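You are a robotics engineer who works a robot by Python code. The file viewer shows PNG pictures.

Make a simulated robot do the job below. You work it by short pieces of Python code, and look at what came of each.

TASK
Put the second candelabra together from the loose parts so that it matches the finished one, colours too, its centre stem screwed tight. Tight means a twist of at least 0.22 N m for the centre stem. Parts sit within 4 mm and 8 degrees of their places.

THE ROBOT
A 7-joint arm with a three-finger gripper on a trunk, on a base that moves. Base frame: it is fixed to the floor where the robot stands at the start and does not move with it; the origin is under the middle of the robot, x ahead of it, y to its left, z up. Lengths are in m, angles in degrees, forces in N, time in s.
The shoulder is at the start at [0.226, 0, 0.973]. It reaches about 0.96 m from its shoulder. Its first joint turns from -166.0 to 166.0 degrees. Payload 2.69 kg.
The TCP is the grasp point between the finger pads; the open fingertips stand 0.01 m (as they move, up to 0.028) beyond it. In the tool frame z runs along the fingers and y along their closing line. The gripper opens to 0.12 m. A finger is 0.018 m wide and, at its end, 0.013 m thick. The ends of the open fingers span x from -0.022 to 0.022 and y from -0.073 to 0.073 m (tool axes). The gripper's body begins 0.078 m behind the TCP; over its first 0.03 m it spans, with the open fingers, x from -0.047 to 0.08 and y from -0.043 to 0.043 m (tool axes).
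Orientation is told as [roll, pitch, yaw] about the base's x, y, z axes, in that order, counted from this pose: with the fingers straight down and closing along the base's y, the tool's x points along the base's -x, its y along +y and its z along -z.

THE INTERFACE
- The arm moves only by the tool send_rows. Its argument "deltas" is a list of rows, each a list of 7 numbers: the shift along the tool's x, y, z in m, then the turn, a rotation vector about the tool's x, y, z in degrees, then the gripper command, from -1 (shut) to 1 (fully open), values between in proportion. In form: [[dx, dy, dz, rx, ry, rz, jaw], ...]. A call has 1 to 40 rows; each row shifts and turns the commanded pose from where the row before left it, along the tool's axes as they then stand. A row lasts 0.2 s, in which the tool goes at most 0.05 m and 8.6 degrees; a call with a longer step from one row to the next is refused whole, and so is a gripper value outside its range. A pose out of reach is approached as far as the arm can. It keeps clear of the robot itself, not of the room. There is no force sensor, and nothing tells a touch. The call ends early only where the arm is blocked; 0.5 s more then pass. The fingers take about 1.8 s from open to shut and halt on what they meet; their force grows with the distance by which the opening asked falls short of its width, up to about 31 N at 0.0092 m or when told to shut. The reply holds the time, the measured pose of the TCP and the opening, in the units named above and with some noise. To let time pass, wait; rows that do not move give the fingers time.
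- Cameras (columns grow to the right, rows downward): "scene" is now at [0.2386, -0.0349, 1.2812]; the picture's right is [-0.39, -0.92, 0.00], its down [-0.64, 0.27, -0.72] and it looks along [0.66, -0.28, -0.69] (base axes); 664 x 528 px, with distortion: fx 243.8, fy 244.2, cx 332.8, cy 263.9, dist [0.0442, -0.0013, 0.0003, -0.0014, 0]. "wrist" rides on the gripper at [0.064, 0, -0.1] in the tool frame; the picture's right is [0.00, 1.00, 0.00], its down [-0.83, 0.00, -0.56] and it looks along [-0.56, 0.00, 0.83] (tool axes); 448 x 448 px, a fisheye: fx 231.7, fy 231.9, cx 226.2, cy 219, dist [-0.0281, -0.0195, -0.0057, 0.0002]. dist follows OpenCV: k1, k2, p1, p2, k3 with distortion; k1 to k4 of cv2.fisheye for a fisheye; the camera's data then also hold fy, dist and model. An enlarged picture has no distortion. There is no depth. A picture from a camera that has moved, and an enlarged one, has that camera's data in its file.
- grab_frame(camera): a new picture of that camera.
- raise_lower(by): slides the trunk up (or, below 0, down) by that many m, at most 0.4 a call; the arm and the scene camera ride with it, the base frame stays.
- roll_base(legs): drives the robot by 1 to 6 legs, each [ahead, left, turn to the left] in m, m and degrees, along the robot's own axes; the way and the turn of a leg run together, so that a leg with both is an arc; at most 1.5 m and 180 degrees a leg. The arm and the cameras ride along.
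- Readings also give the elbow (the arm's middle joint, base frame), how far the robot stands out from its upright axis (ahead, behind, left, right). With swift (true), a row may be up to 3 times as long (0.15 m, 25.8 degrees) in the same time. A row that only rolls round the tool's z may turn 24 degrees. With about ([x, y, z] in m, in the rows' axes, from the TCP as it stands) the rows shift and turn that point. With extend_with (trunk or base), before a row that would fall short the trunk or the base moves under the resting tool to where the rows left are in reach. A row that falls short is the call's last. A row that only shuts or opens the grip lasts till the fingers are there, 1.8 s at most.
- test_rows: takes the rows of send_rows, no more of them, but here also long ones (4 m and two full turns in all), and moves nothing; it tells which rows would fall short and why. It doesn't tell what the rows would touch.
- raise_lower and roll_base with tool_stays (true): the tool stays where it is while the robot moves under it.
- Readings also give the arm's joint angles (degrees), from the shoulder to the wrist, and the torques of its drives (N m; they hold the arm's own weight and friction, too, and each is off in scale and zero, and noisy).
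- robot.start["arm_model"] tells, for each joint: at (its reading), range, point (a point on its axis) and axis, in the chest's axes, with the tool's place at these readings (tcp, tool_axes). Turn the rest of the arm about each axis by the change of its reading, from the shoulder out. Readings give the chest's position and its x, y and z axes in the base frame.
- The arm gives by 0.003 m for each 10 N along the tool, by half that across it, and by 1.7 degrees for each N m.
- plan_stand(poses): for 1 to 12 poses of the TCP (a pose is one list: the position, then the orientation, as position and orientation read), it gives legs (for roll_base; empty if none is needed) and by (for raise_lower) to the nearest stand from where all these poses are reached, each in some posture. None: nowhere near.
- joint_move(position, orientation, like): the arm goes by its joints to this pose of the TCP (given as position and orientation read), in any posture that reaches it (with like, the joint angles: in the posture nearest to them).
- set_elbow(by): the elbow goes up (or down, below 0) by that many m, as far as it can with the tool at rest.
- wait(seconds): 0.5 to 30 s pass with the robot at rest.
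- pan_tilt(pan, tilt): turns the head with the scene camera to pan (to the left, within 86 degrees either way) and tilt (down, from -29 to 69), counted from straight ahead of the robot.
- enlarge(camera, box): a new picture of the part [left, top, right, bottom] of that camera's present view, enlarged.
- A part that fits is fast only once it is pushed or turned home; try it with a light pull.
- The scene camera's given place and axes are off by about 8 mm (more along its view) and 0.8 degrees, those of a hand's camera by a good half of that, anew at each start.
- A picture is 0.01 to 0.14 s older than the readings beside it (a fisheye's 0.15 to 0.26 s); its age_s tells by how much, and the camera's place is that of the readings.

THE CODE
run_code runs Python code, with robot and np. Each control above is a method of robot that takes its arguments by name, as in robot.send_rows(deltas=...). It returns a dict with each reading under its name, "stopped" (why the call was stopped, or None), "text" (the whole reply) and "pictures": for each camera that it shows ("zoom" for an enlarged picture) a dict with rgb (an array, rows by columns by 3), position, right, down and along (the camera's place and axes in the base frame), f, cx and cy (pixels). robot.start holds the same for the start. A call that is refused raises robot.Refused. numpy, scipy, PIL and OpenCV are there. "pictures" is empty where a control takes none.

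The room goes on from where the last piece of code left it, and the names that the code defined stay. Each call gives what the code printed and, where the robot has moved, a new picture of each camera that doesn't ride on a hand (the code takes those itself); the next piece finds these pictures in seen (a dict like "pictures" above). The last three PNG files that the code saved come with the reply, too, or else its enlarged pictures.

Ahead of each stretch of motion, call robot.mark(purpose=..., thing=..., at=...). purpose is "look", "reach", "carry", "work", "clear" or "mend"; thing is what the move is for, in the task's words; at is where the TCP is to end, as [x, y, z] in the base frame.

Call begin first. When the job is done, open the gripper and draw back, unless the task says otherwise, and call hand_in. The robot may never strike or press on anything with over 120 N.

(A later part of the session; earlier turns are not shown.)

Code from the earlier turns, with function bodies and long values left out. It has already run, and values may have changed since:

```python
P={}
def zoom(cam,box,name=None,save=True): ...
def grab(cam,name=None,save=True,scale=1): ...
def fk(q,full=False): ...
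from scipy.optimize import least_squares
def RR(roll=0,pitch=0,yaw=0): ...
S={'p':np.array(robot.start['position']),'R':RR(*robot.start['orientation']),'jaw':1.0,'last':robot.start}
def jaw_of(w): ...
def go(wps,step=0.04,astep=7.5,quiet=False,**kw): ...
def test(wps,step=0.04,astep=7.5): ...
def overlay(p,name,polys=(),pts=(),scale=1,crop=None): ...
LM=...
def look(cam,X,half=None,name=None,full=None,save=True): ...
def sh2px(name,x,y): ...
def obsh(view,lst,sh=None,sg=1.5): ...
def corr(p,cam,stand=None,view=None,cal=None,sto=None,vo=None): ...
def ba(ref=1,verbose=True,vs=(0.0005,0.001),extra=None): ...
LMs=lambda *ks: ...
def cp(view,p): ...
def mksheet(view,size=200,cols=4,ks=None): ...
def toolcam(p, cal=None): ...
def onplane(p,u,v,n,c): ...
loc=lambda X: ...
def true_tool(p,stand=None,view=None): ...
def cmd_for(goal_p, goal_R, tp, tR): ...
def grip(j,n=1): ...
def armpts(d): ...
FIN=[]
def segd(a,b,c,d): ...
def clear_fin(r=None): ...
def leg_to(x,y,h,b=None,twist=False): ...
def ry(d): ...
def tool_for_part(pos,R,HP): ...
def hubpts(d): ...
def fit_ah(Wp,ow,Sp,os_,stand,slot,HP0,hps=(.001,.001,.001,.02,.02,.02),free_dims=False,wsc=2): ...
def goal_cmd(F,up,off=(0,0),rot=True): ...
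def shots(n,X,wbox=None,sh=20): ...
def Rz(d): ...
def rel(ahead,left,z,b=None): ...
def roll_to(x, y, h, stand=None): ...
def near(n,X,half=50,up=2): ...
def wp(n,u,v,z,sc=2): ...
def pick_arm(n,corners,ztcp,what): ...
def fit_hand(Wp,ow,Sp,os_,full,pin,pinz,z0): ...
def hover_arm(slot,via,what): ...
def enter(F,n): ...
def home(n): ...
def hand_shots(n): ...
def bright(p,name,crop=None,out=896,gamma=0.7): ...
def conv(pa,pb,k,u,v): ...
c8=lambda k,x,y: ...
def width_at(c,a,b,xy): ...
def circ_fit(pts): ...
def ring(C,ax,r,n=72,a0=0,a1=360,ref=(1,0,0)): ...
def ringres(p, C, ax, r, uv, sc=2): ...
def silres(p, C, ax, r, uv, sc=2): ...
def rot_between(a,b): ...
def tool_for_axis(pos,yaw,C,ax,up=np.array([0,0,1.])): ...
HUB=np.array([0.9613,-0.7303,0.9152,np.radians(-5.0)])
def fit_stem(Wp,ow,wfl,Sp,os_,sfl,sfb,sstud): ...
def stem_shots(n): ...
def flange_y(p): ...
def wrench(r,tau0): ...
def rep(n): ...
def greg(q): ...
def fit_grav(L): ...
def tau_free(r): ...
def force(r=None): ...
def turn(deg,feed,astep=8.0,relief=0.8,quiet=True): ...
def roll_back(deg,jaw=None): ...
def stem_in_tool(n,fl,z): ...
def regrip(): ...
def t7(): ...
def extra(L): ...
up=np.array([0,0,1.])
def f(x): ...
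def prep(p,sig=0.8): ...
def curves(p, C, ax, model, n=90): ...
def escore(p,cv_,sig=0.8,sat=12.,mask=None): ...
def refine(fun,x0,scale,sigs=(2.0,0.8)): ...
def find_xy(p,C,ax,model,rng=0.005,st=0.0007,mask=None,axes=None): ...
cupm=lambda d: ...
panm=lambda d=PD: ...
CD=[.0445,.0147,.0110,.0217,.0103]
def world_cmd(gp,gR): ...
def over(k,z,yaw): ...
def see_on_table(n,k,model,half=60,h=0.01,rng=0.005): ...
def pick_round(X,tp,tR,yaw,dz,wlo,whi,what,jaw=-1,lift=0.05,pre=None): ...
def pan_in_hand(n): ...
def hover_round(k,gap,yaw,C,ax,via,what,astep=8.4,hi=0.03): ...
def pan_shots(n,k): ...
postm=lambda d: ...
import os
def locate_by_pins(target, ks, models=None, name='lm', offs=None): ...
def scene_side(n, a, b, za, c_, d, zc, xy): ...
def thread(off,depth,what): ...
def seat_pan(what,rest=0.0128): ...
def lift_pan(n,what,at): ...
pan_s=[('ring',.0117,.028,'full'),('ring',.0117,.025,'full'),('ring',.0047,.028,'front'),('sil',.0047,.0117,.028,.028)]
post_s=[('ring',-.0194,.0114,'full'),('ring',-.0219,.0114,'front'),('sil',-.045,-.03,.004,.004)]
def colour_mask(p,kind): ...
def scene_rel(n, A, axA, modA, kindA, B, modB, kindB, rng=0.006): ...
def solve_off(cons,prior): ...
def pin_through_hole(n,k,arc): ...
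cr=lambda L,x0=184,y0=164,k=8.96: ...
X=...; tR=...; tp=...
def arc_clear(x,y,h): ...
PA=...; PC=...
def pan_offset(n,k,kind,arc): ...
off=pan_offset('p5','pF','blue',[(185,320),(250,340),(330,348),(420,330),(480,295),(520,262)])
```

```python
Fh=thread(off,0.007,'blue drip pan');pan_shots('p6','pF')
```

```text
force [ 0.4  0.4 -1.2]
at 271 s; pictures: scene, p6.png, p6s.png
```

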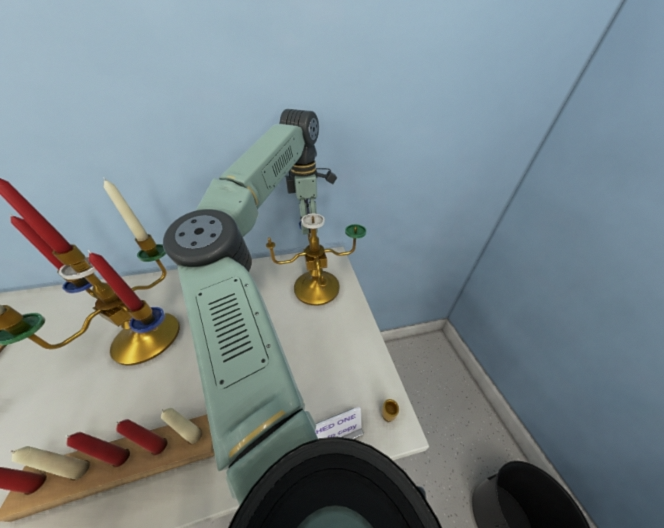

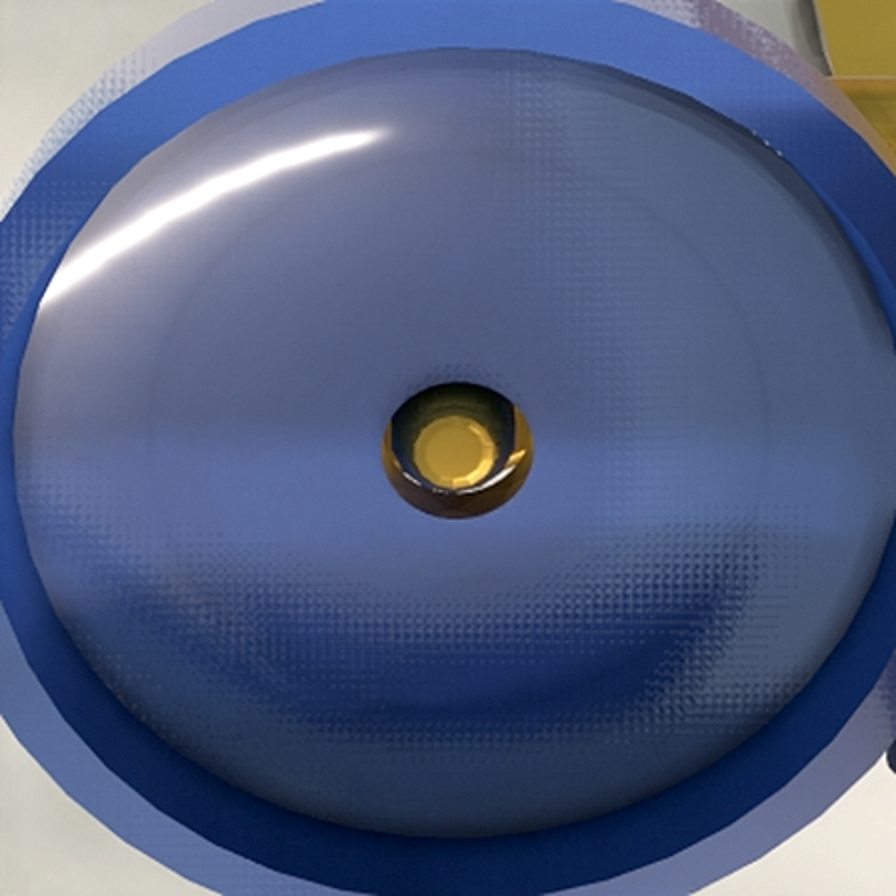

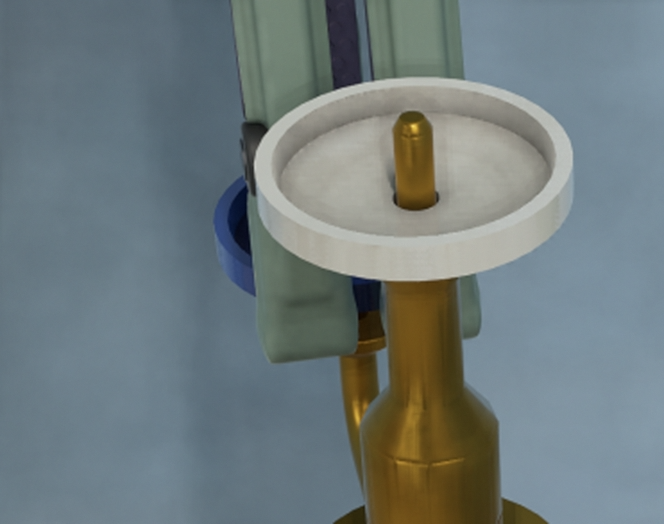

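```python
seat_pan('blue drip pan',0.015)
robot.mark(purpose='reach',thing='second blue drip pan',at=[float(LM['blue1'][0]),float(LM['blue1'][1]),0.81])
r=go([(S['p']+[0,0,0.035],None,None,0.018),([1.068,-0.738,1.035],None),([1.04,-0.736,1.075],None),([0.94,-0.73,1.085],None),([0.80,-0.725,1.07],None),(rel(0.485,0.03,1.04),RR(0,0,80))]);print(clear_fin(),arc_clear(0.19,-0.10,5))
r=roll_to(0.19,-0.10,5);print(clear_fin())
c,cR=over('blue1',0.855,115)
wps=[([0.725,0.11,0.96],cR),(c+[0,0,0.035],cR),(c,cR,None,0.018)]
if 'every row' in test(wps+[(c+[0,0,-0.047],cR)])['text']:
    r=go(wps);print(clear_fin())
    C,X,tp,tR=see_on_table('pb1','blue1',panm())
```

```text
force [-3.2  4.2 -7.4]
t 272.7 pos [1.0704, -0.7386, 0.9415] ori [0.4, 0.5, 84.9] w 0.0734 stopped None
   q [-48.9, 101.2, 82.4, 59.0, 83.5, 102.3, 53.7] tau [-0.86, 20.51, -8.04, 0.97, 0.29, -0.01, 0.19] base [0.2468, -0.5015, -29.8] chest z 1.0219
t 276.6 pos [0.6845, -0.7166, 1.0418] ori [-0.5, -0.3, 80.1] w 0.0734 stopped None
   q [-80.2, 109.4, 49.3, 130.7, 48.2, 104.8, 6.9] tau [0.13, 8.94, -5.97, -4.04, 0.15, 0.13, 0.19] base [0.2468, -0.5015, -29.8] chest z 1.0219
   err mm [ 1.9245 -0.1006  1.8   ] deg [ 0.2091 -0.5443  0.0987]
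([np.float64(0.198), np.float64(0.198), np.float64(0.392)], array([ 0.676, -0.374,  1.163])) [0.184 0.17  0.13  0.128]
t 280.3 pos [0.6781, -0.0171, 1.0427] ori [-0.3, -0.3, 114.5] w 0.0734 stopped None
   q [-80.1, 109.3, 49.5, 130.5, 48.1, 104.8, 7.0] tau [0.05, 9.65, -5.9, -4.02, 0.26, 0.11, 0.11] base [0.1934, -0.0907, 4.6] chest z 1.0228
([np.float64(0.47), np.float64(0.303), np.float64(0.271)], array([0.476, 0.259, 1.163]))
11 every row is in reach
t 283.2 pos [0.7387, 0.1706, 0.8558] ori [0.0, -0.1, 114.5] w 0.0734 stopped None
   q [-94.3, 97.7, 83.2, 122.9, 79.8, 91.7, 40.9] tau [0.02, 13.0, -9.34, 0.17, 0.17, 0.07, 0.1] base [0.1933, -0.0904, 4.6] chest z 1.0232
   err mm [-0.3438  1.1378 -0.9133] deg [ 0.1187  0.0896 -0.1519]
([np.float64(0.47), np.float64(0.403), np.float64(0.403)], array([0.398, 0.288, 1.076]))
found [0.738  0.1665 0.78  ] 0.7 free z [0.7379 0.1667 0.7793] 0.71 in tool [ 2.9  3.  75. ]
at 283 s; pictures: scene, pb1.png
```

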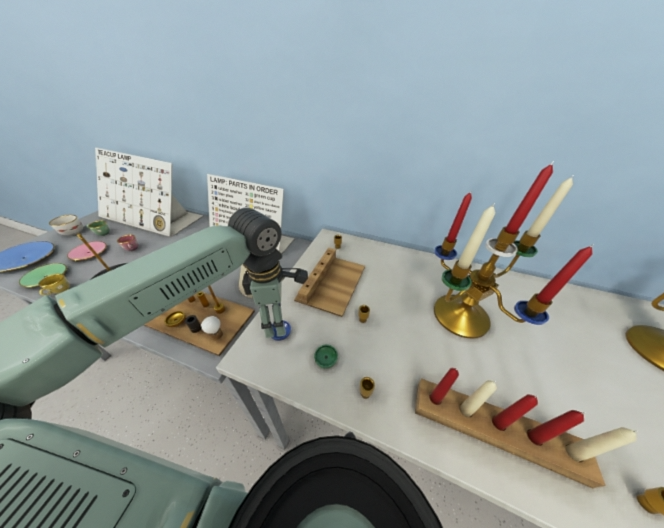

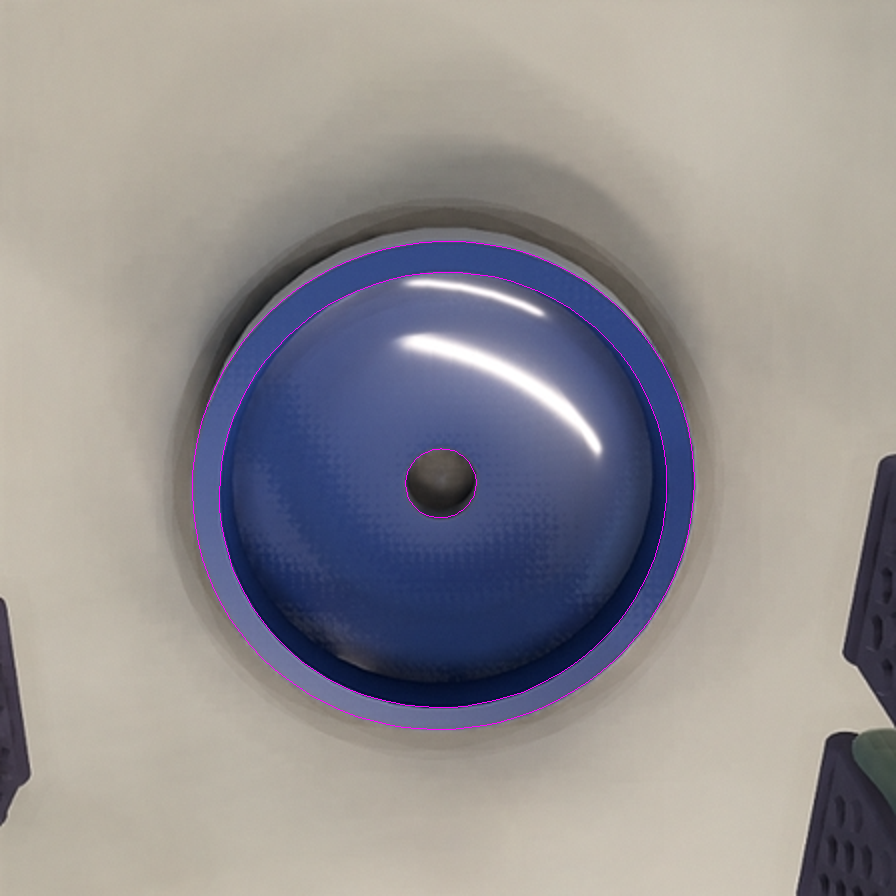

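```python
if pick_round(X,tp,tR,115,0.0297,0.05,0.06,'second blue drip pan',pre=jaw_of(0.069)):
    PC,PA=lift_pan('pb1h','second blue drip pan',LM['pN']+[0,0,0.03])
    if abs(PC[2]-0.03)<0.004:
        r=go([([0.725,0.11,0.96],None),(rel(0.485,0.03,1.03),RR(0,0,118))])
        ac=arc_clear(0.21,-0.505,-30);print(ac)
        if ac.min()>0.12:
            r=roll_to(0.21,-0.505,-30);print(clear_fin())
            if hover_round('pN',0.003,85,PC,PA,[([0.79,-0.72,1.015],RR(0,0,84))],'second blue drip pan',hi=0.025):
                pan_shots('p7','pN');bright(P['p7'],'a',[184,164,284,264]);os.remove('p7.png')
```

```text
t 285.7 pos [0.7369, 0.1639, 0.8097] ori [-0.2, 0.3, 114.9] w 0.0544 stopped None
   q [-94.5, 94.5, 89.0, 125.0, 85.6, 87.9, 39.4] tau [-0.26, 12.54, -9.26, 0.73, 0.25, 0.08, 0.14] base [0.1933, -0.0904, 4.6] chest z 1.0232
force before/after closing [ 0.  -0.2 -0.2] [-0.   0.1 -0.5]
pan in hand [-1.8399  1.1751 28.4465] [ 0.429  -0.1276] 0.72
t 288.9 pos [0.6721, -0.0248, 1.0295] ori [0.2, -0.1, 118.0] w 0.0544 stopped None
   q [-82.6, 111.7, 51.0, 132.6, 47.0, 100.5, 4.8] tau [0.08, 8.71, -6.11, -4.33, 0.1, 0.12, 0.18] base [0.1933, -0.0904, 4.6] chest z 1.022
   err mm [-2.2318 -3.1998 -0.5   ] deg [-0.0056  0.2235  0.0002]
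[0.23  0.202 0.148 0.149]
t 292.8 pos [0.6496, -0.7133, 1.029] ori [0.3, 0.0, 84.9] w 0.0544 stopped None
   q [-82.6, 111.6, 51.0, 132.5, 47.0, 100.6, 4.8] tau [0.13, 9.15, -6.01, -4.27, 0.24, 0.09, 0.1] base [0.2142, -0.5078, -28.4] chest z 1.0232
([np.float64(0.248), np.float64(0.248), np.float64(0.405)], array([ 0.627, -0.364,  1.176]))
9 every row is in reach
t 295.2 pos [0.8504, -0.7243, 0.9684] ori [-0.2, 0.3, 84.4] w 0.0544 stopped None
   q [-70.5, 105.2, 73.6, 106.9, 70.5, 100.3, 26.8] tau [0.13, 13.54, -9.35, -1.51, 0.23, 0.04, 0.19] base [0.2141, -0.5081, -28.4] chest z 1.0232
   err mm [-0.1491 -2.3692 -0.9603] deg [ 0.2026 -0.1735 -0.2231]
([np.float64(0.176), np.float64(0.174), np.float64(0.358)], array([ 0.693, -0.407,  1.127]))
at 295 s; pictures: scene, pb1h.png, p7s.png, a.png
```

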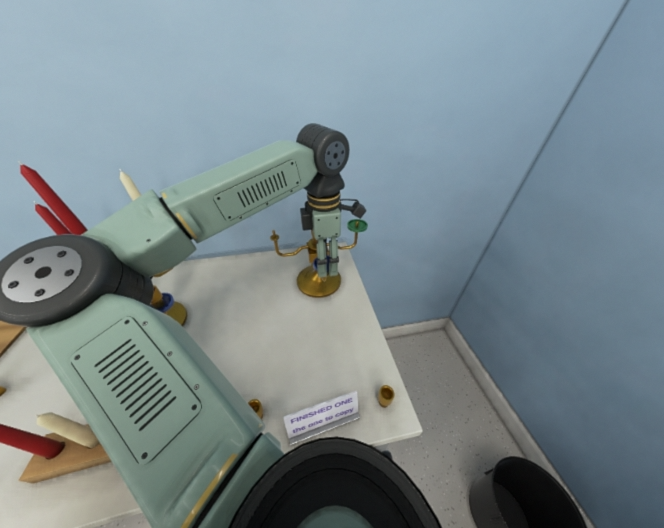

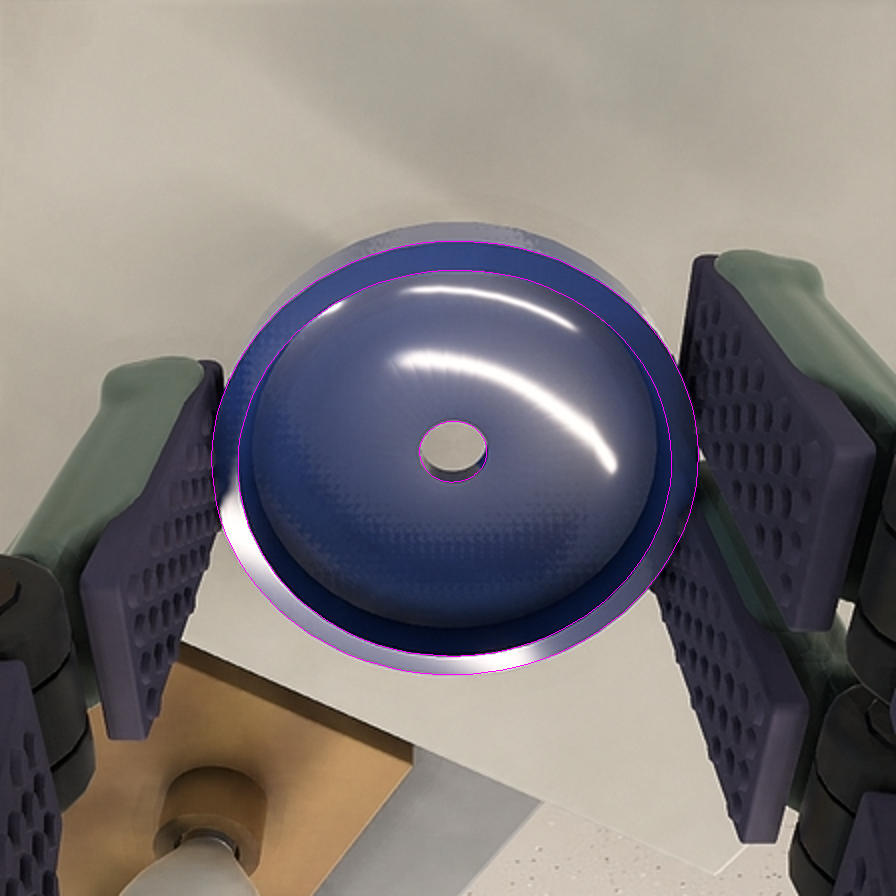

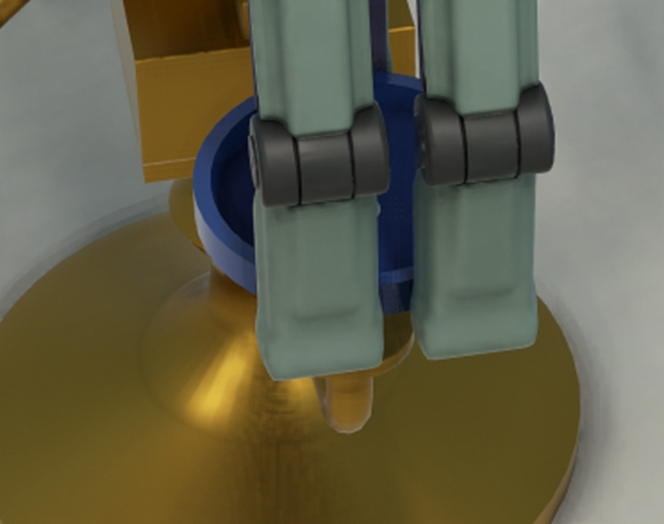

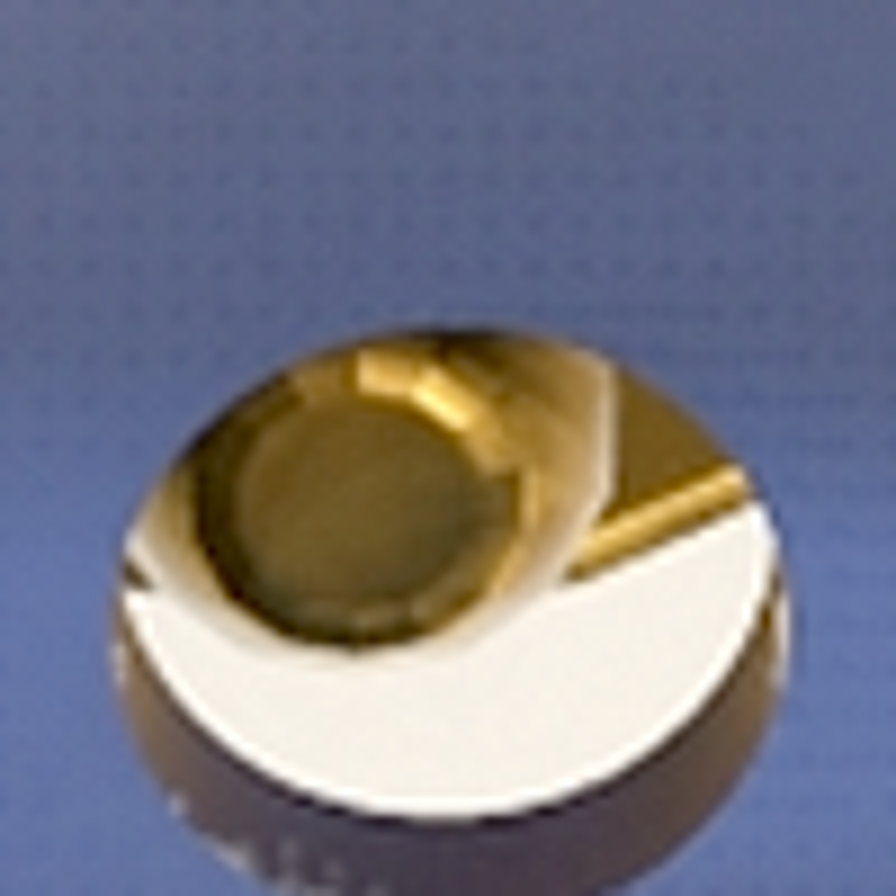

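```python
post_s_old=post_s
post_s=[('ring',-.0194,.0114,'front'),('ring',-.0219,.0114,'front'),('sil',-.041,-.033,.004,.004)]
off=pan_offset('p7','pN','blue',[(135,560),(190,622),(270,660),(360,668),(470,650),(560,580),(612,480)])
post_s=post_s_old
```

```text
scene: scores 0.18 0.31 right,down mm 6.78 -5.21
wrist: right,down -1.02 0.22 [-0.1  0.3  0.1 -0.4  0.3 -0.1  0.  -0.   0.1]
offset mm [-1.88 -5.92  8.06] prior [-1.3 -2.1  2.4] res [np.float64(-0.58), np.float64(-0.47), np.float64(-0.49), np.float64(1.57)] sd [0.37 0.27 0.55]
at 295 s; pictures: p7s.png
```

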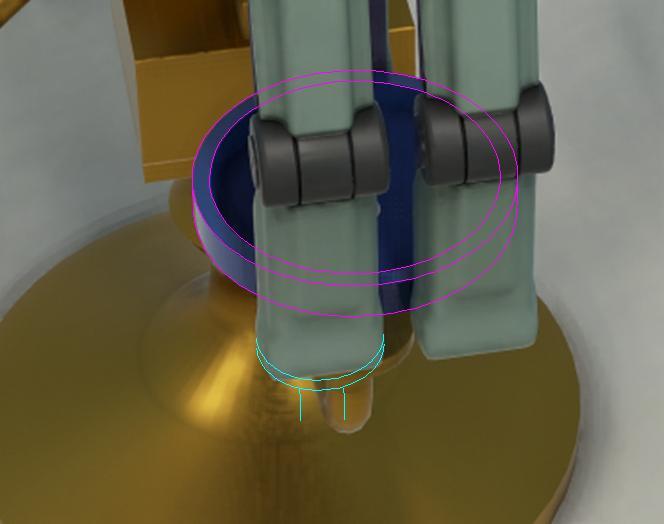

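```python
z=zoom('scene',[318,266,334,279],'t1');bright(z,'t1',out=664,gamma=0.8)
```

```text
at 295 s; pictures: t1.png
```

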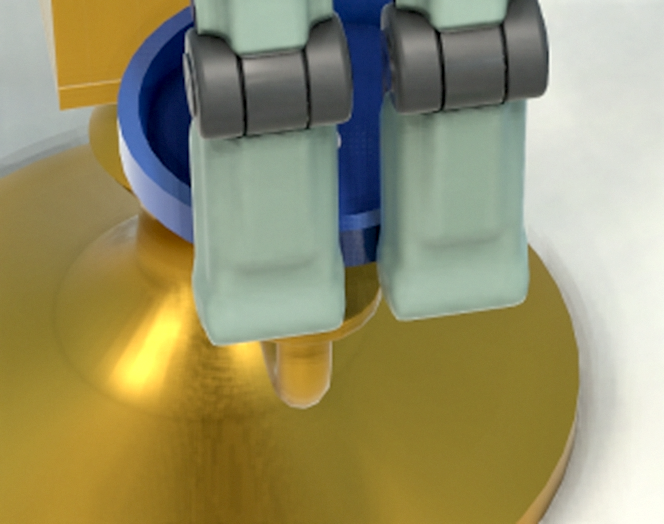

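```python
Sc=corr(P['t1'],'scene',8);B=LM['pN'].copy();d=B-Sc['position'];d/=np.linalg.norm(d);ex=np.cross(d,up);ex/=np.linalg.norm(ex);ey=np.cross(d,ex)
s=least_squares(lambda x:np.array(ringres(Sc,B+ex*x[0]+ey*x[1]-[0,0,.0219],up,.0114,[(381,295),(372,313),(355,329),(338,339)],1)+silres(Sc,B+ex*x[0]+ey*x[1],up,.0041,[(277,350),(332,350)],1)),[0,0],x_scale=1e-3);B2=B+ex*s.x[0]+ey*s.x[1];print(s.x*1e3,s.fun.round(1))
tp,tR=true_tool(P['p7'],None);A2,sa=find_xy(Sc,tp+tR@PC,tR@PA,pan_s,rng=.006,st=.0006,axes=(ex,ey),mask=colour_mask(Sc,'blue'))
overlay(Sc,'t1',curves(Sc,A2,tR@PA,pan_s)+[(c,(0,255,255)) for c in curves(Sc,B2,up,post_s)])
cs=[(ex,(A2-B2)@ex,3e-4),(ey,(A2-B2)@ey,4e-4)]
cw,hole=pin_through_hole('p7','pN',cr([(135,560),(190,622),(270,660),(360,668),(470,650),(560,580),(612,480)]))
off=solve_off(cs+cw,hole-LM['pN'])
if max(abs(e@off-v) for e,v,_ in cs+cw)<0.0008: Fh=thread(off,0.007,'second blue drip pan');pan_shots('p8','pN')
```

```text
[0.3305 1.3014] [ 1.7 -0.4 -0.7  0.6  1.2  0. ]
wrist: right,down -1.02 0.22 [-0.1  0.3  0.1 -0.4  0.3 -0.1  0.  -0.   0.1]
offset mm [-0.88 -1.83  4.61] prior [-1.3 -2.1  2.4] res [np.float64(0.22), np.float64(0.29), np.float64(0.25), np.float64(-0.59)] sd [0.37 0.27 0.55]
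force [ 0.5  0.2 -0.6]
at 297 s; pictures: scene, t1.png, p8.png, p8s.png
```

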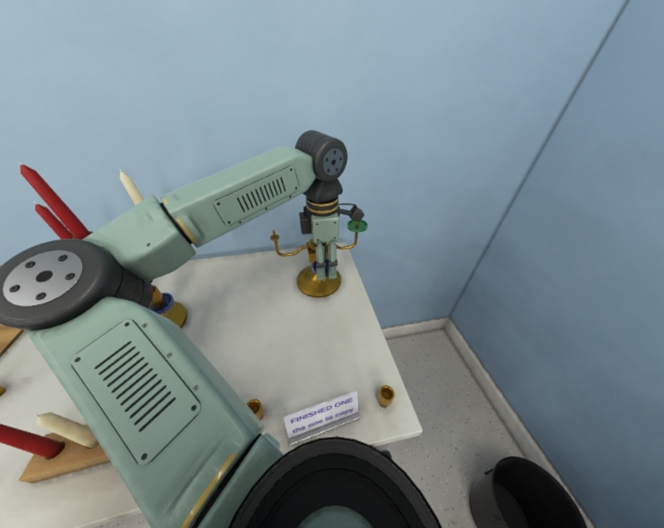

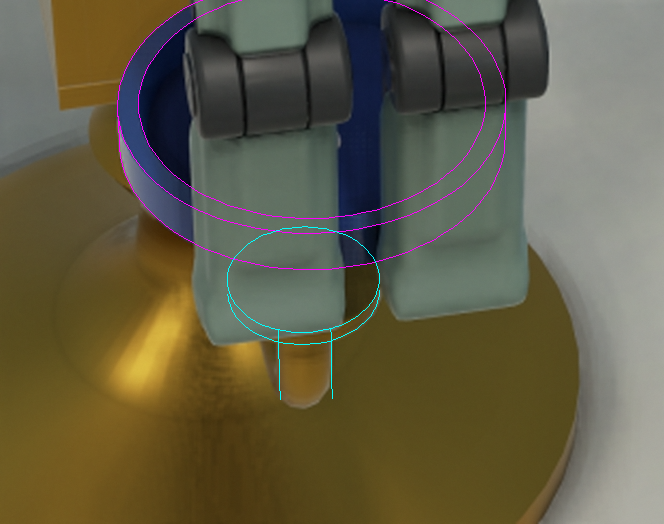

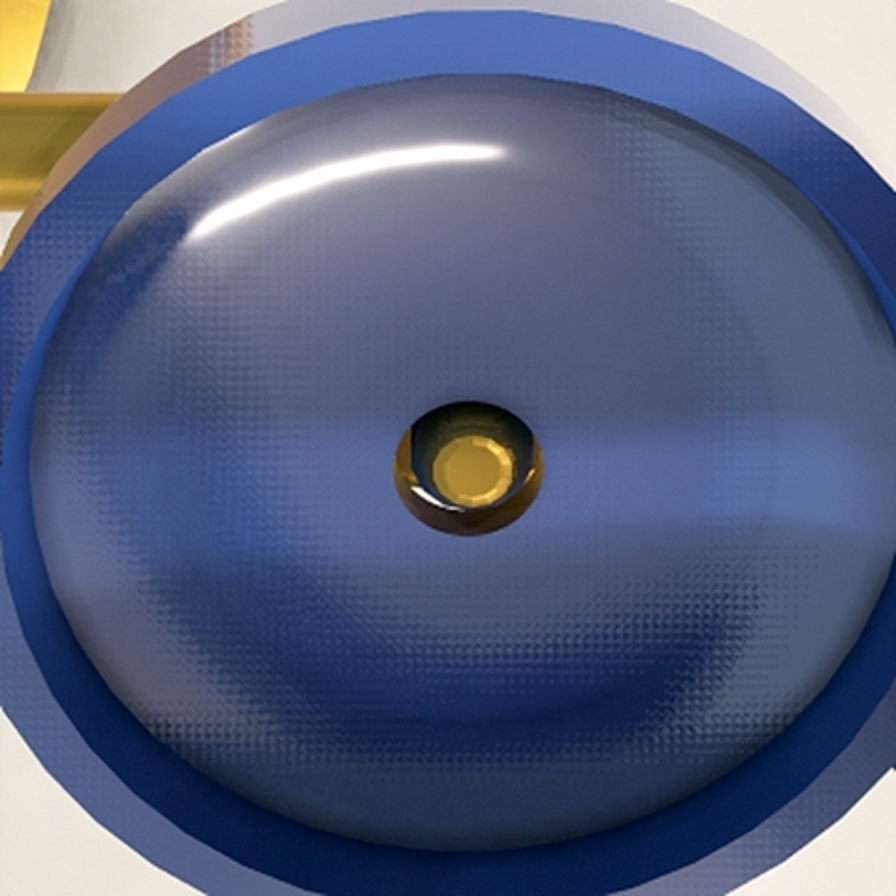

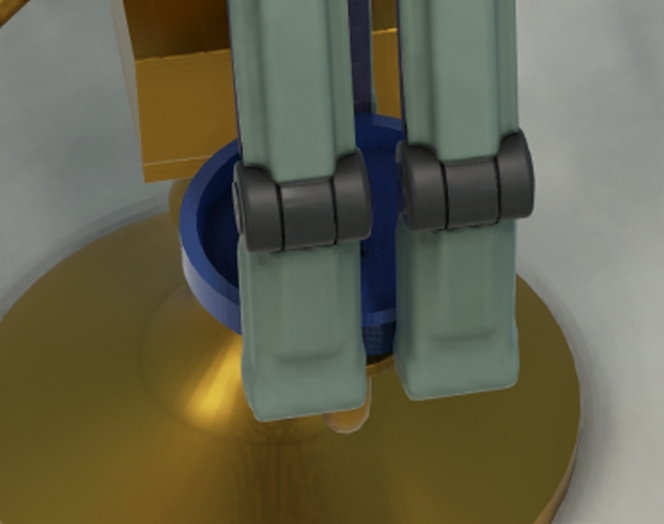

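```python
seat_pan('second blue drip pan',0.0138)
robot.mark(purpose='reach',thing='second green drip pan',at=[float(LM['green1'][0]),float(LM['green1'][1]),0.81])
r=go([(S['p']+[0,0,0.034],None,None,0.017),(S['p']+[-0.05,0,0.065],None),(rel(0.485,0.03,1.03),RR(0,0,82))]);ac=arc_clear(0.19,-0.20,5);print(clear_fin(),ac)
r=roll_to(0.19,-0.20,5);print(clear_fin())
c,cR=over('green1',0.855,115)
wps=[([0.695,-0.03,0.97],cR),(c+[0,0,0.035],cR),(c,cR,None,0.018)]
if 'every row' in test(wps+[(c+[0,0,-0.047],cR)])['text']:
    r=go(wps);print(clear_fin())
    C,X,tp,tR=see_on_table('pg1','green1',panm())
```

```text
force [-0.1  0.1 -2. ]
t 298.3 pos [0.8519, -0.7206, 0.944] ori [-0.2, 0.7, 84.5] w 0.0742 stopped None
   q [-71.4, 103.1, 75.6, 108.6, 72.6, 98.3, 26.9] tau [-0.24, 13.72, -9.73, -0.98, 0.2, 0.01, 0.15] base [0.2141, -0.5081, -28.4] chest z 1.0232
t 300.4 pos [0.655, -0.7108, 1.0277] ori [-0.5, -0.1, 82.3] w 0.0742 stopped None
   q [-82.6, 110.7, 50.9, 132.8, 48.2, 101.1, 7.5] tau [0.1, 8.5, -5.96, -4.22, 0.14, 0.13, 0.19] base [0.2141, -0.5081, -28.4] chest z 1.0232
   err mm [ 0.0017  1.5883 -2.3   ] deg [ 0.0308 -0.509   0.2996]
([np.float64(0.245), np.float64(0.245), np.float64(0.402)], array([ 0.629, -0.362,  1.171])) [0.231 0.209 0.156 0.154]
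t 303.1 pos [0.6649, -0.1259, 1.0282] ori [-0.2, 0.2, 116.1] w 0.0742 stopped None
   q [-82.5, 110.5, 51.0, 132.7, 48.1, 101.1, 7.6] tau [0.29, 9.69, -6.09, -4.02, 0.21, 0.03, 0.13] base [0.1842, -0.2033, 5.4] chest z 1.024
([np.float64(0.456), np.float64(0.254), np.float64(0.219)], array([0.45 , 0.15 , 1.171]))
10 every row is in reach
t 305.7 pos [0.7067, 0.0324, 0.8563] ori [-0.2, 0.2, 114.9] w 0.0742 stopped None
   q [-96.0, 97.2, 81.6, 129.5, 79.1, 91.5, 36.4] tau [-0.41, 11.25, -8.66, -0.36, 0.22, 0.09, 0.2] base [0.1845, -0.2038, 5.3] chest z 1.0227
   err mm [ 1.3193 -1.4835 -0.7782] deg [-0.1066 -0.1495  0.1831]
([np.float64(0.458), np.float64(0.295), np.float64(0.294)], array([0.373, 0.177, 1.073]))
found [0.7047 0.0321 0.78  ] 0.64 free z [0.7045 0.0324 0.7789] 0.68 in tool [-1.7  3.5 74.8]
at 306 s; pictures: scene, pg1.png
```

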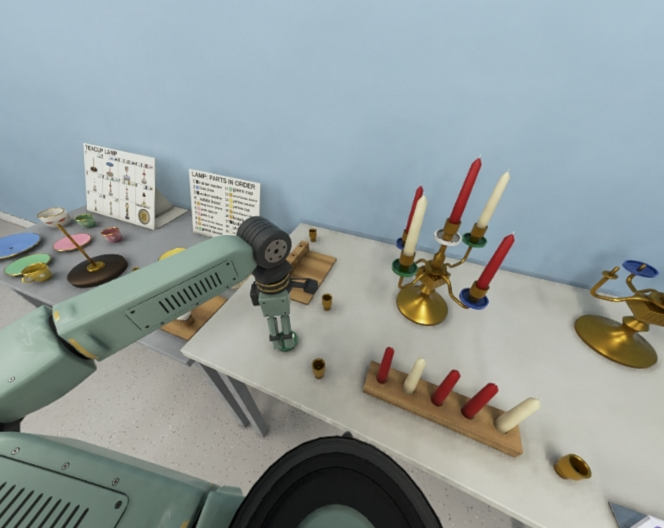

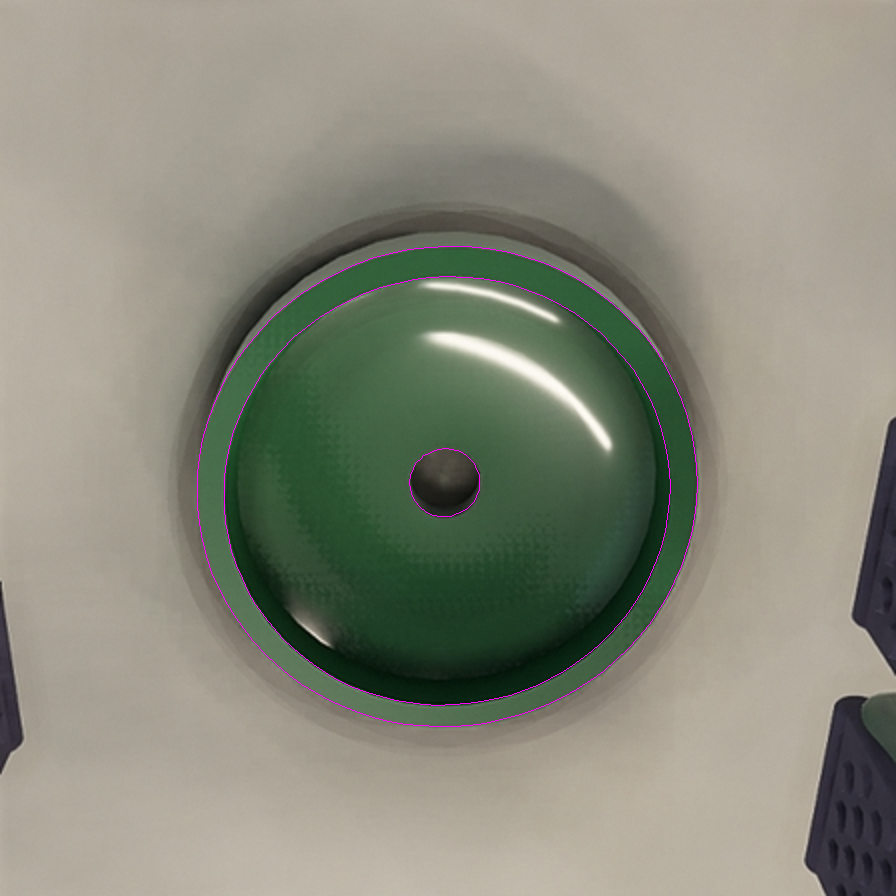

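```python
if pick_round(X,tp,tR,115,0.0297,0.05,0.06,'second green drip pan',pre=jaw_of(0.069)):
    PC,PA=lift_pan('pg1h','second green drip pan',LM['pL']+[0,0,0.03])
    if abs(PC[2]-0.03)<0.004:
        r=go([([0.695,-0.03,0.97],None),(rel(0.485,0.03,1.035),RR(0,0,120))])
        ac=arc_clear(0.205,-0.515,-32);print(ac)
        if ac.min()>0.12:
            r=roll_to(0.205,-0.515,-32);print(clear_fin())
            if hover_round('pL',0.003,85,PC,PA,[([0.86,-0.645,1.045],RR(0,0,84))],'second green drip pan',hi=0.022):
                pan_shots('p9','pL');bright(P['p9'],'a',[184,164,284,264]);os.remove('p9.png')
```

```text
t 308.2 pos [0.7031, 0.0323, 0.8111] ori [-0.1, -0.2, 114.8] w 0.0549 stopped None
   q [-96.4, 94.6, 88.0, 131.2, 85.4, 88.6, 35.7] tau [-0.35, 11.57, -8.73, 0.71, 0.24, 0.09, 0.16] base [0.1845, -0.2038, 5.3] chest z 1.0227
force before/after closing [ 0.1 -0.3  0.8] [-0.1  0.  -0.7]
pan in hand [ 1.0835  0.5574 30.7831] [-0.2019  0.5487] 0.7
t 311.4 pos [0.666, -0.1286, 1.0337] ori [-0.3, -0.1, 120.0] w 0.0549 stopped None
   q [-82.7, 111.6, 50.4, 131.9, 47.1, 101.4, 4.0] tau [-0.64, 8.75, -5.95, -4.28, 0.28, -0.07, 0.18] base [0.1844, -0.2038, 5.3] chest z 1.0232
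   err mm [ 1.3446  0.5285 -1.3   ] deg [ 0.2366 -0.2098 -0.0003]
[0.232 0.212 0.16  0.16 ]
t 314.3 pos [0.6341, -0.7437, 1.0352] ori [-0.1, 0.0, 82.3] w 0.0549 stopped None
   q [-82.8, 111.5, 50.5, 131.8, 47.2, 101.4, 4.2] tau [-0.3, 8.7, -6.35, -4.17, 0.19, -0.11, 0.19] base [0.2077, -0.5154, -32.2] chest z 1.0226
([np.float64(0.247), np.float64(0.247), np.float64(0.44)], array([ 0.63 , -0.394,  1.175]))
12 every row is in reach
t 317.1 pos [0.97, -0.6194, 1.022] ori [0.3, 0.1, 84.7] w 0.0549 stopped None
   q [-73.1, 108.5, 77.4, 74.5, 74.5, 106.8, 57.2] tau [-0.36, 18.47, -9.11, -0.59, 0.19, 0.06, 0.14] base [0.2076, -0.5158, -32.2] chest z 1.0241
   err mm [ 1.2845 -1.3887  1.3905] deg [-0.2154 -0.3261 -0.1407]
([np.float64(0.2), np.float64(0.178), np.float64(0.255)], array([ 0.681, -0.436,  1.146]))
at 317 s; pictures: scene, pg1h.png, p9s.png, a.png
```

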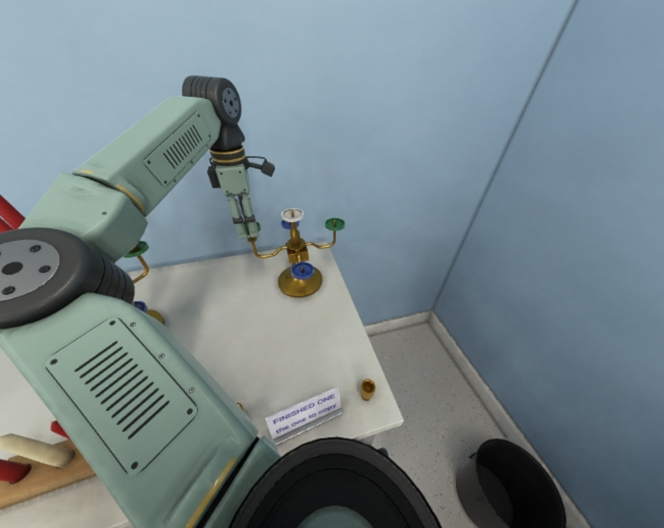

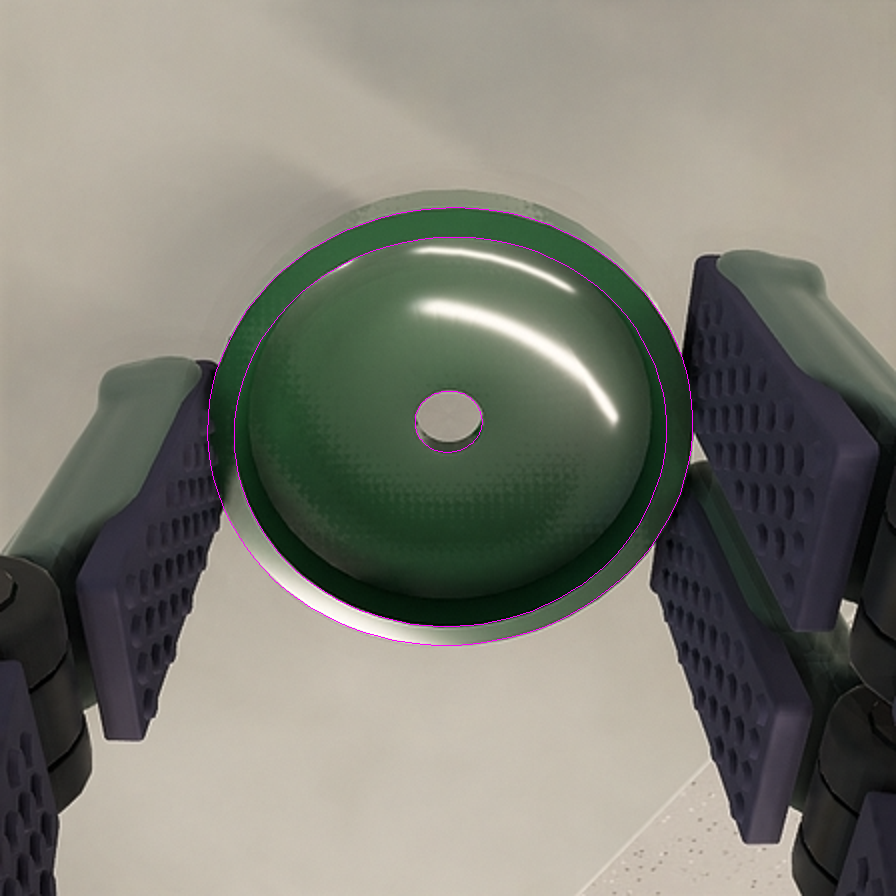

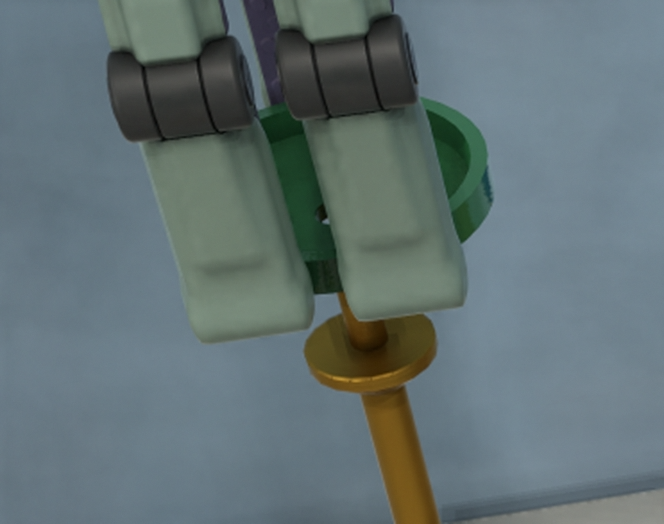

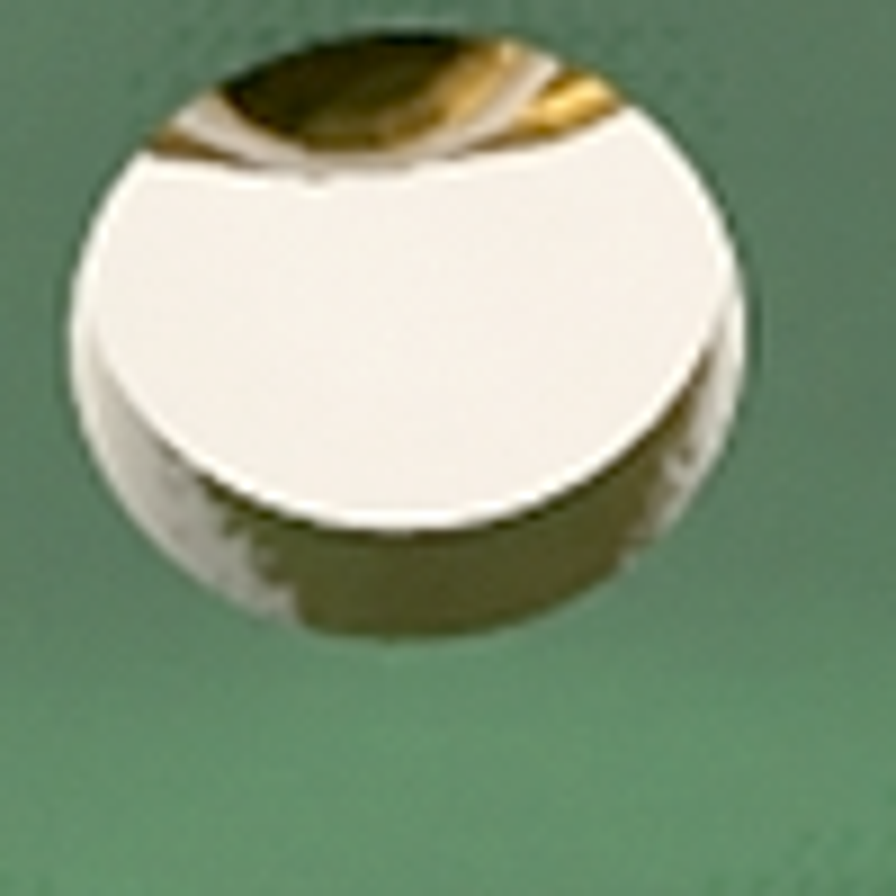

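```python
def pan_offset(n,k,kind,arc):
    tp,tR=true_tool(P[n],None)
    cs=scene_rel(n+'s',tp+tR@PC,tR@PA,pan_s,kind,LM[k],post_s,'brass')
    cw,hole=pin_through_hole(n,k,cr(arc));off=solve_off(cs+cw,hole-LM[k])
    return off,max(abs(e@off-v) for e,v,_ in cs+cw)
off,e=pan_offset('p9','pL','green',[(170,122),(240,162),(330,180),(430,165),(510,120),(560,65)])
if e<0.0009: Fh=thread(off,0.007,'second green drip pan');pan_shots('p10','pL')
```

```text
scene: scores 0.16 0.47 right,down mm 0.06 -4.98
wrist: right,down -0.44 -2.57 [-0.  -0.   0.   0.1  0.  -0.1  0.1  0.3]
offset mm [-0.41 -0.07  6.09] prior [ 0.2 -1.8  2.9] res [np.float64(-0.0), np.float64(0.05), np.float64(0.04), np.float64(0.05)] sd [0.39 0.27 0.49]
force [-2.6  0.5 -2.7]
at 319 s; pictures: scene, p9s.png, p10.png, p10s.png
```

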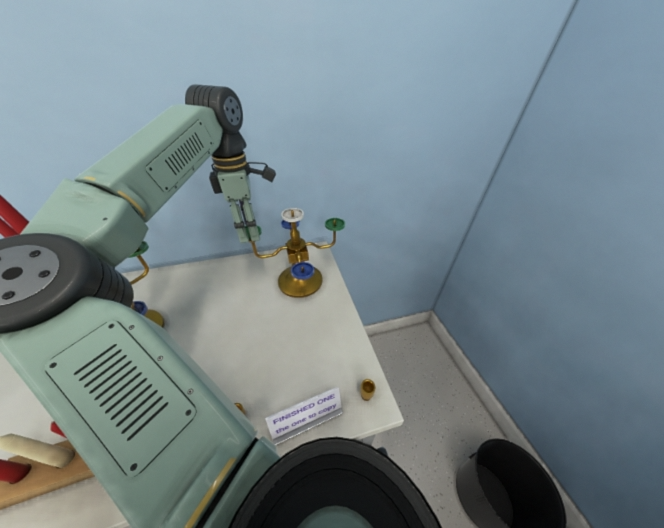

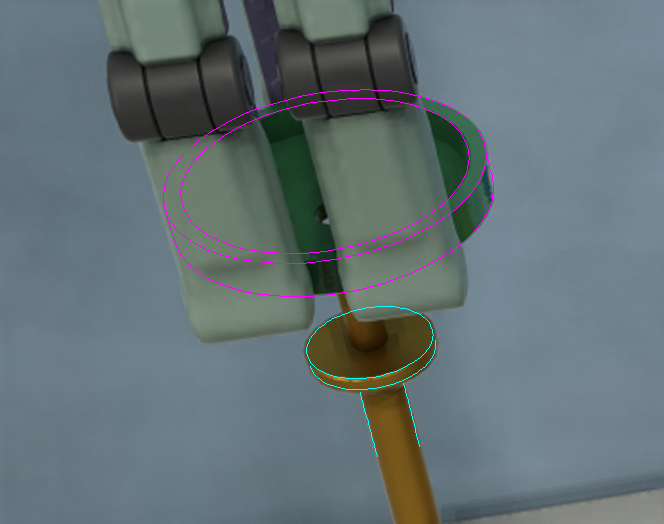

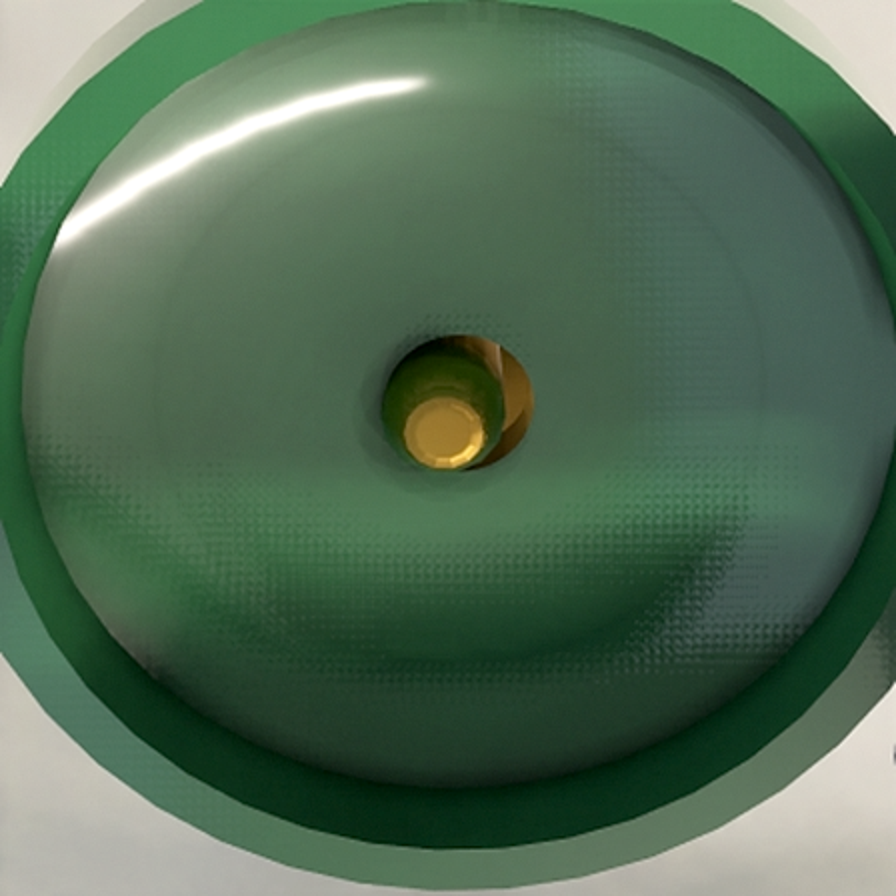

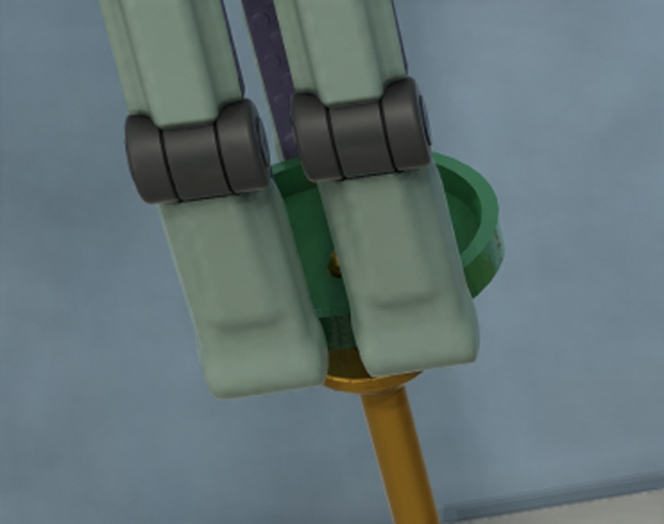

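```python
r=go([(S['p']+[0.0005,0,-0.013],None,None,0.0045)],quiet=True);print('force',force().round(1))
robot.mark(purpose='clear',thing='second green drip pan',at=list(map(float,S['p']+[0,0,0.05])))
grip(jaw_of(0.074))
robot.mark(purpose='reach',thing='first candle cup',at=[float(LM['cupC'][0]),float(LM['cupC'][1]),0.828])
r=go([(S['p']+[0,0,0.034],None,None,0.017),(S['p']+[-0.06,-0.01,0.045],None),(rel(0.48,0.03,1.035),RR(0,0,78),jaw_of(0.05))]);ac=arc_clear(0.245,-0.05,5);print(clear_fin(),ac)
look('scene',HUB[:3]+[0,0,0.03],62,'a')
if ac.min()>0.115:
    r=roll_to(0.245,-0.05,5);print(clear_fin())
    c,cR=over('cupC',0.885,105)
    wps=[([0.92,0.07,1.0],RR(0,0,110)),(c+[-0.05,-0.01,0.06],cR),(c+[0,0,0.022],cR),(c,cR,None,0.015)]
    if 'every row' in test(wps+[(c+[0,0,-0.058],cR)])['text']:
        r=go(wps);print(clear_fin())
        C,X,tp,tR=see_on_table('c1','cupC',cupm(CD),half=50,h=0.025)
```

```text
force [-3.6  1.  -3. ]
t 320.2 pos [0.9701, -0.6189, 0.9952] ori [0.3, 0.0, 84.7] w 0.0738 stopped None
   q [-74.1, 106.5, 78.6, 77.3, 75.7, 104.6, 56.2] tau [0.21, 18.06, -9.22, -0.6, 0.21, 0.14, 0.15] base [0.2076, -0.5158, -32.2] chest z 1.0241
t 323.1 pos [0.6293, -0.7452, 1.0383] ori [-0.1, 0.0, 77.9] w 0.0496 stopped None
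   q [-82.2, 111.0, 49.4, 132.1, 46.6, 102.2, 7.1] tau [0.44, 8.51, -5.75, -4.39, 0.2, 0.1, 0.14] base [0.2076, -0.5158, -32.2] chest z 1.0237
   err mm [-0.459   0.9948  3.3   ] deg [-0.0209 -0.0978 -0.1   ]
([np.float64(0.244), np.float64(0.244), np.float64(0.444)], array([ 0.634, -0.398,  1.174])) [0.219 0.181 0.119 0.119]
t 327.3 pos [0.7212, 0.001, 1.0392] ori [-0.1, -0.1, 114.6] w 0.0496 stopped None
   q [-82.0, 110.9, 49.4, 132.3, 46.6, 102.1, 6.9] tau [-0.13, 9.38, -5.91, -4.19, 0.25, 0.07, 0.14] base [0.2449, -0.0566, 4.4] chest z 1.0253
([np.float64(0.429), np.float64(0.291), np.float64(0.257)], array([0.52 , 0.283, 1.175]))
17 every row is in reach
t 331.3 pos [1.1273, 0.1234, 0.8877] ori [0.1, 0.1, 104.9] w 0.0496 stopped None
   q [-34.4, 98.2, 88.4, 48.8, 84.6, 96.8, 64.8] tau [-0.02, 22.78, -7.39, 0.57, 0.19, 0.17, 0.19] base [0.2449, -0.0564, 4.4] chest z 1.0253
   err mm [1.282  0.2597 0.8503] deg [-0.0697  0.0089  0.2316]
([np.float64(0.358), np.float64(0.341), np.float64(0.353)], array([0.772, 0.153, 1.078]))
found [1.1266 0.1211 0.78  ] 0.54 free z [1.1266 0.1211 0.7799] 0.54 in tool [  1.2   1.9 104.7]
at 331 s; pictures: scene, a.png, c1.png
```

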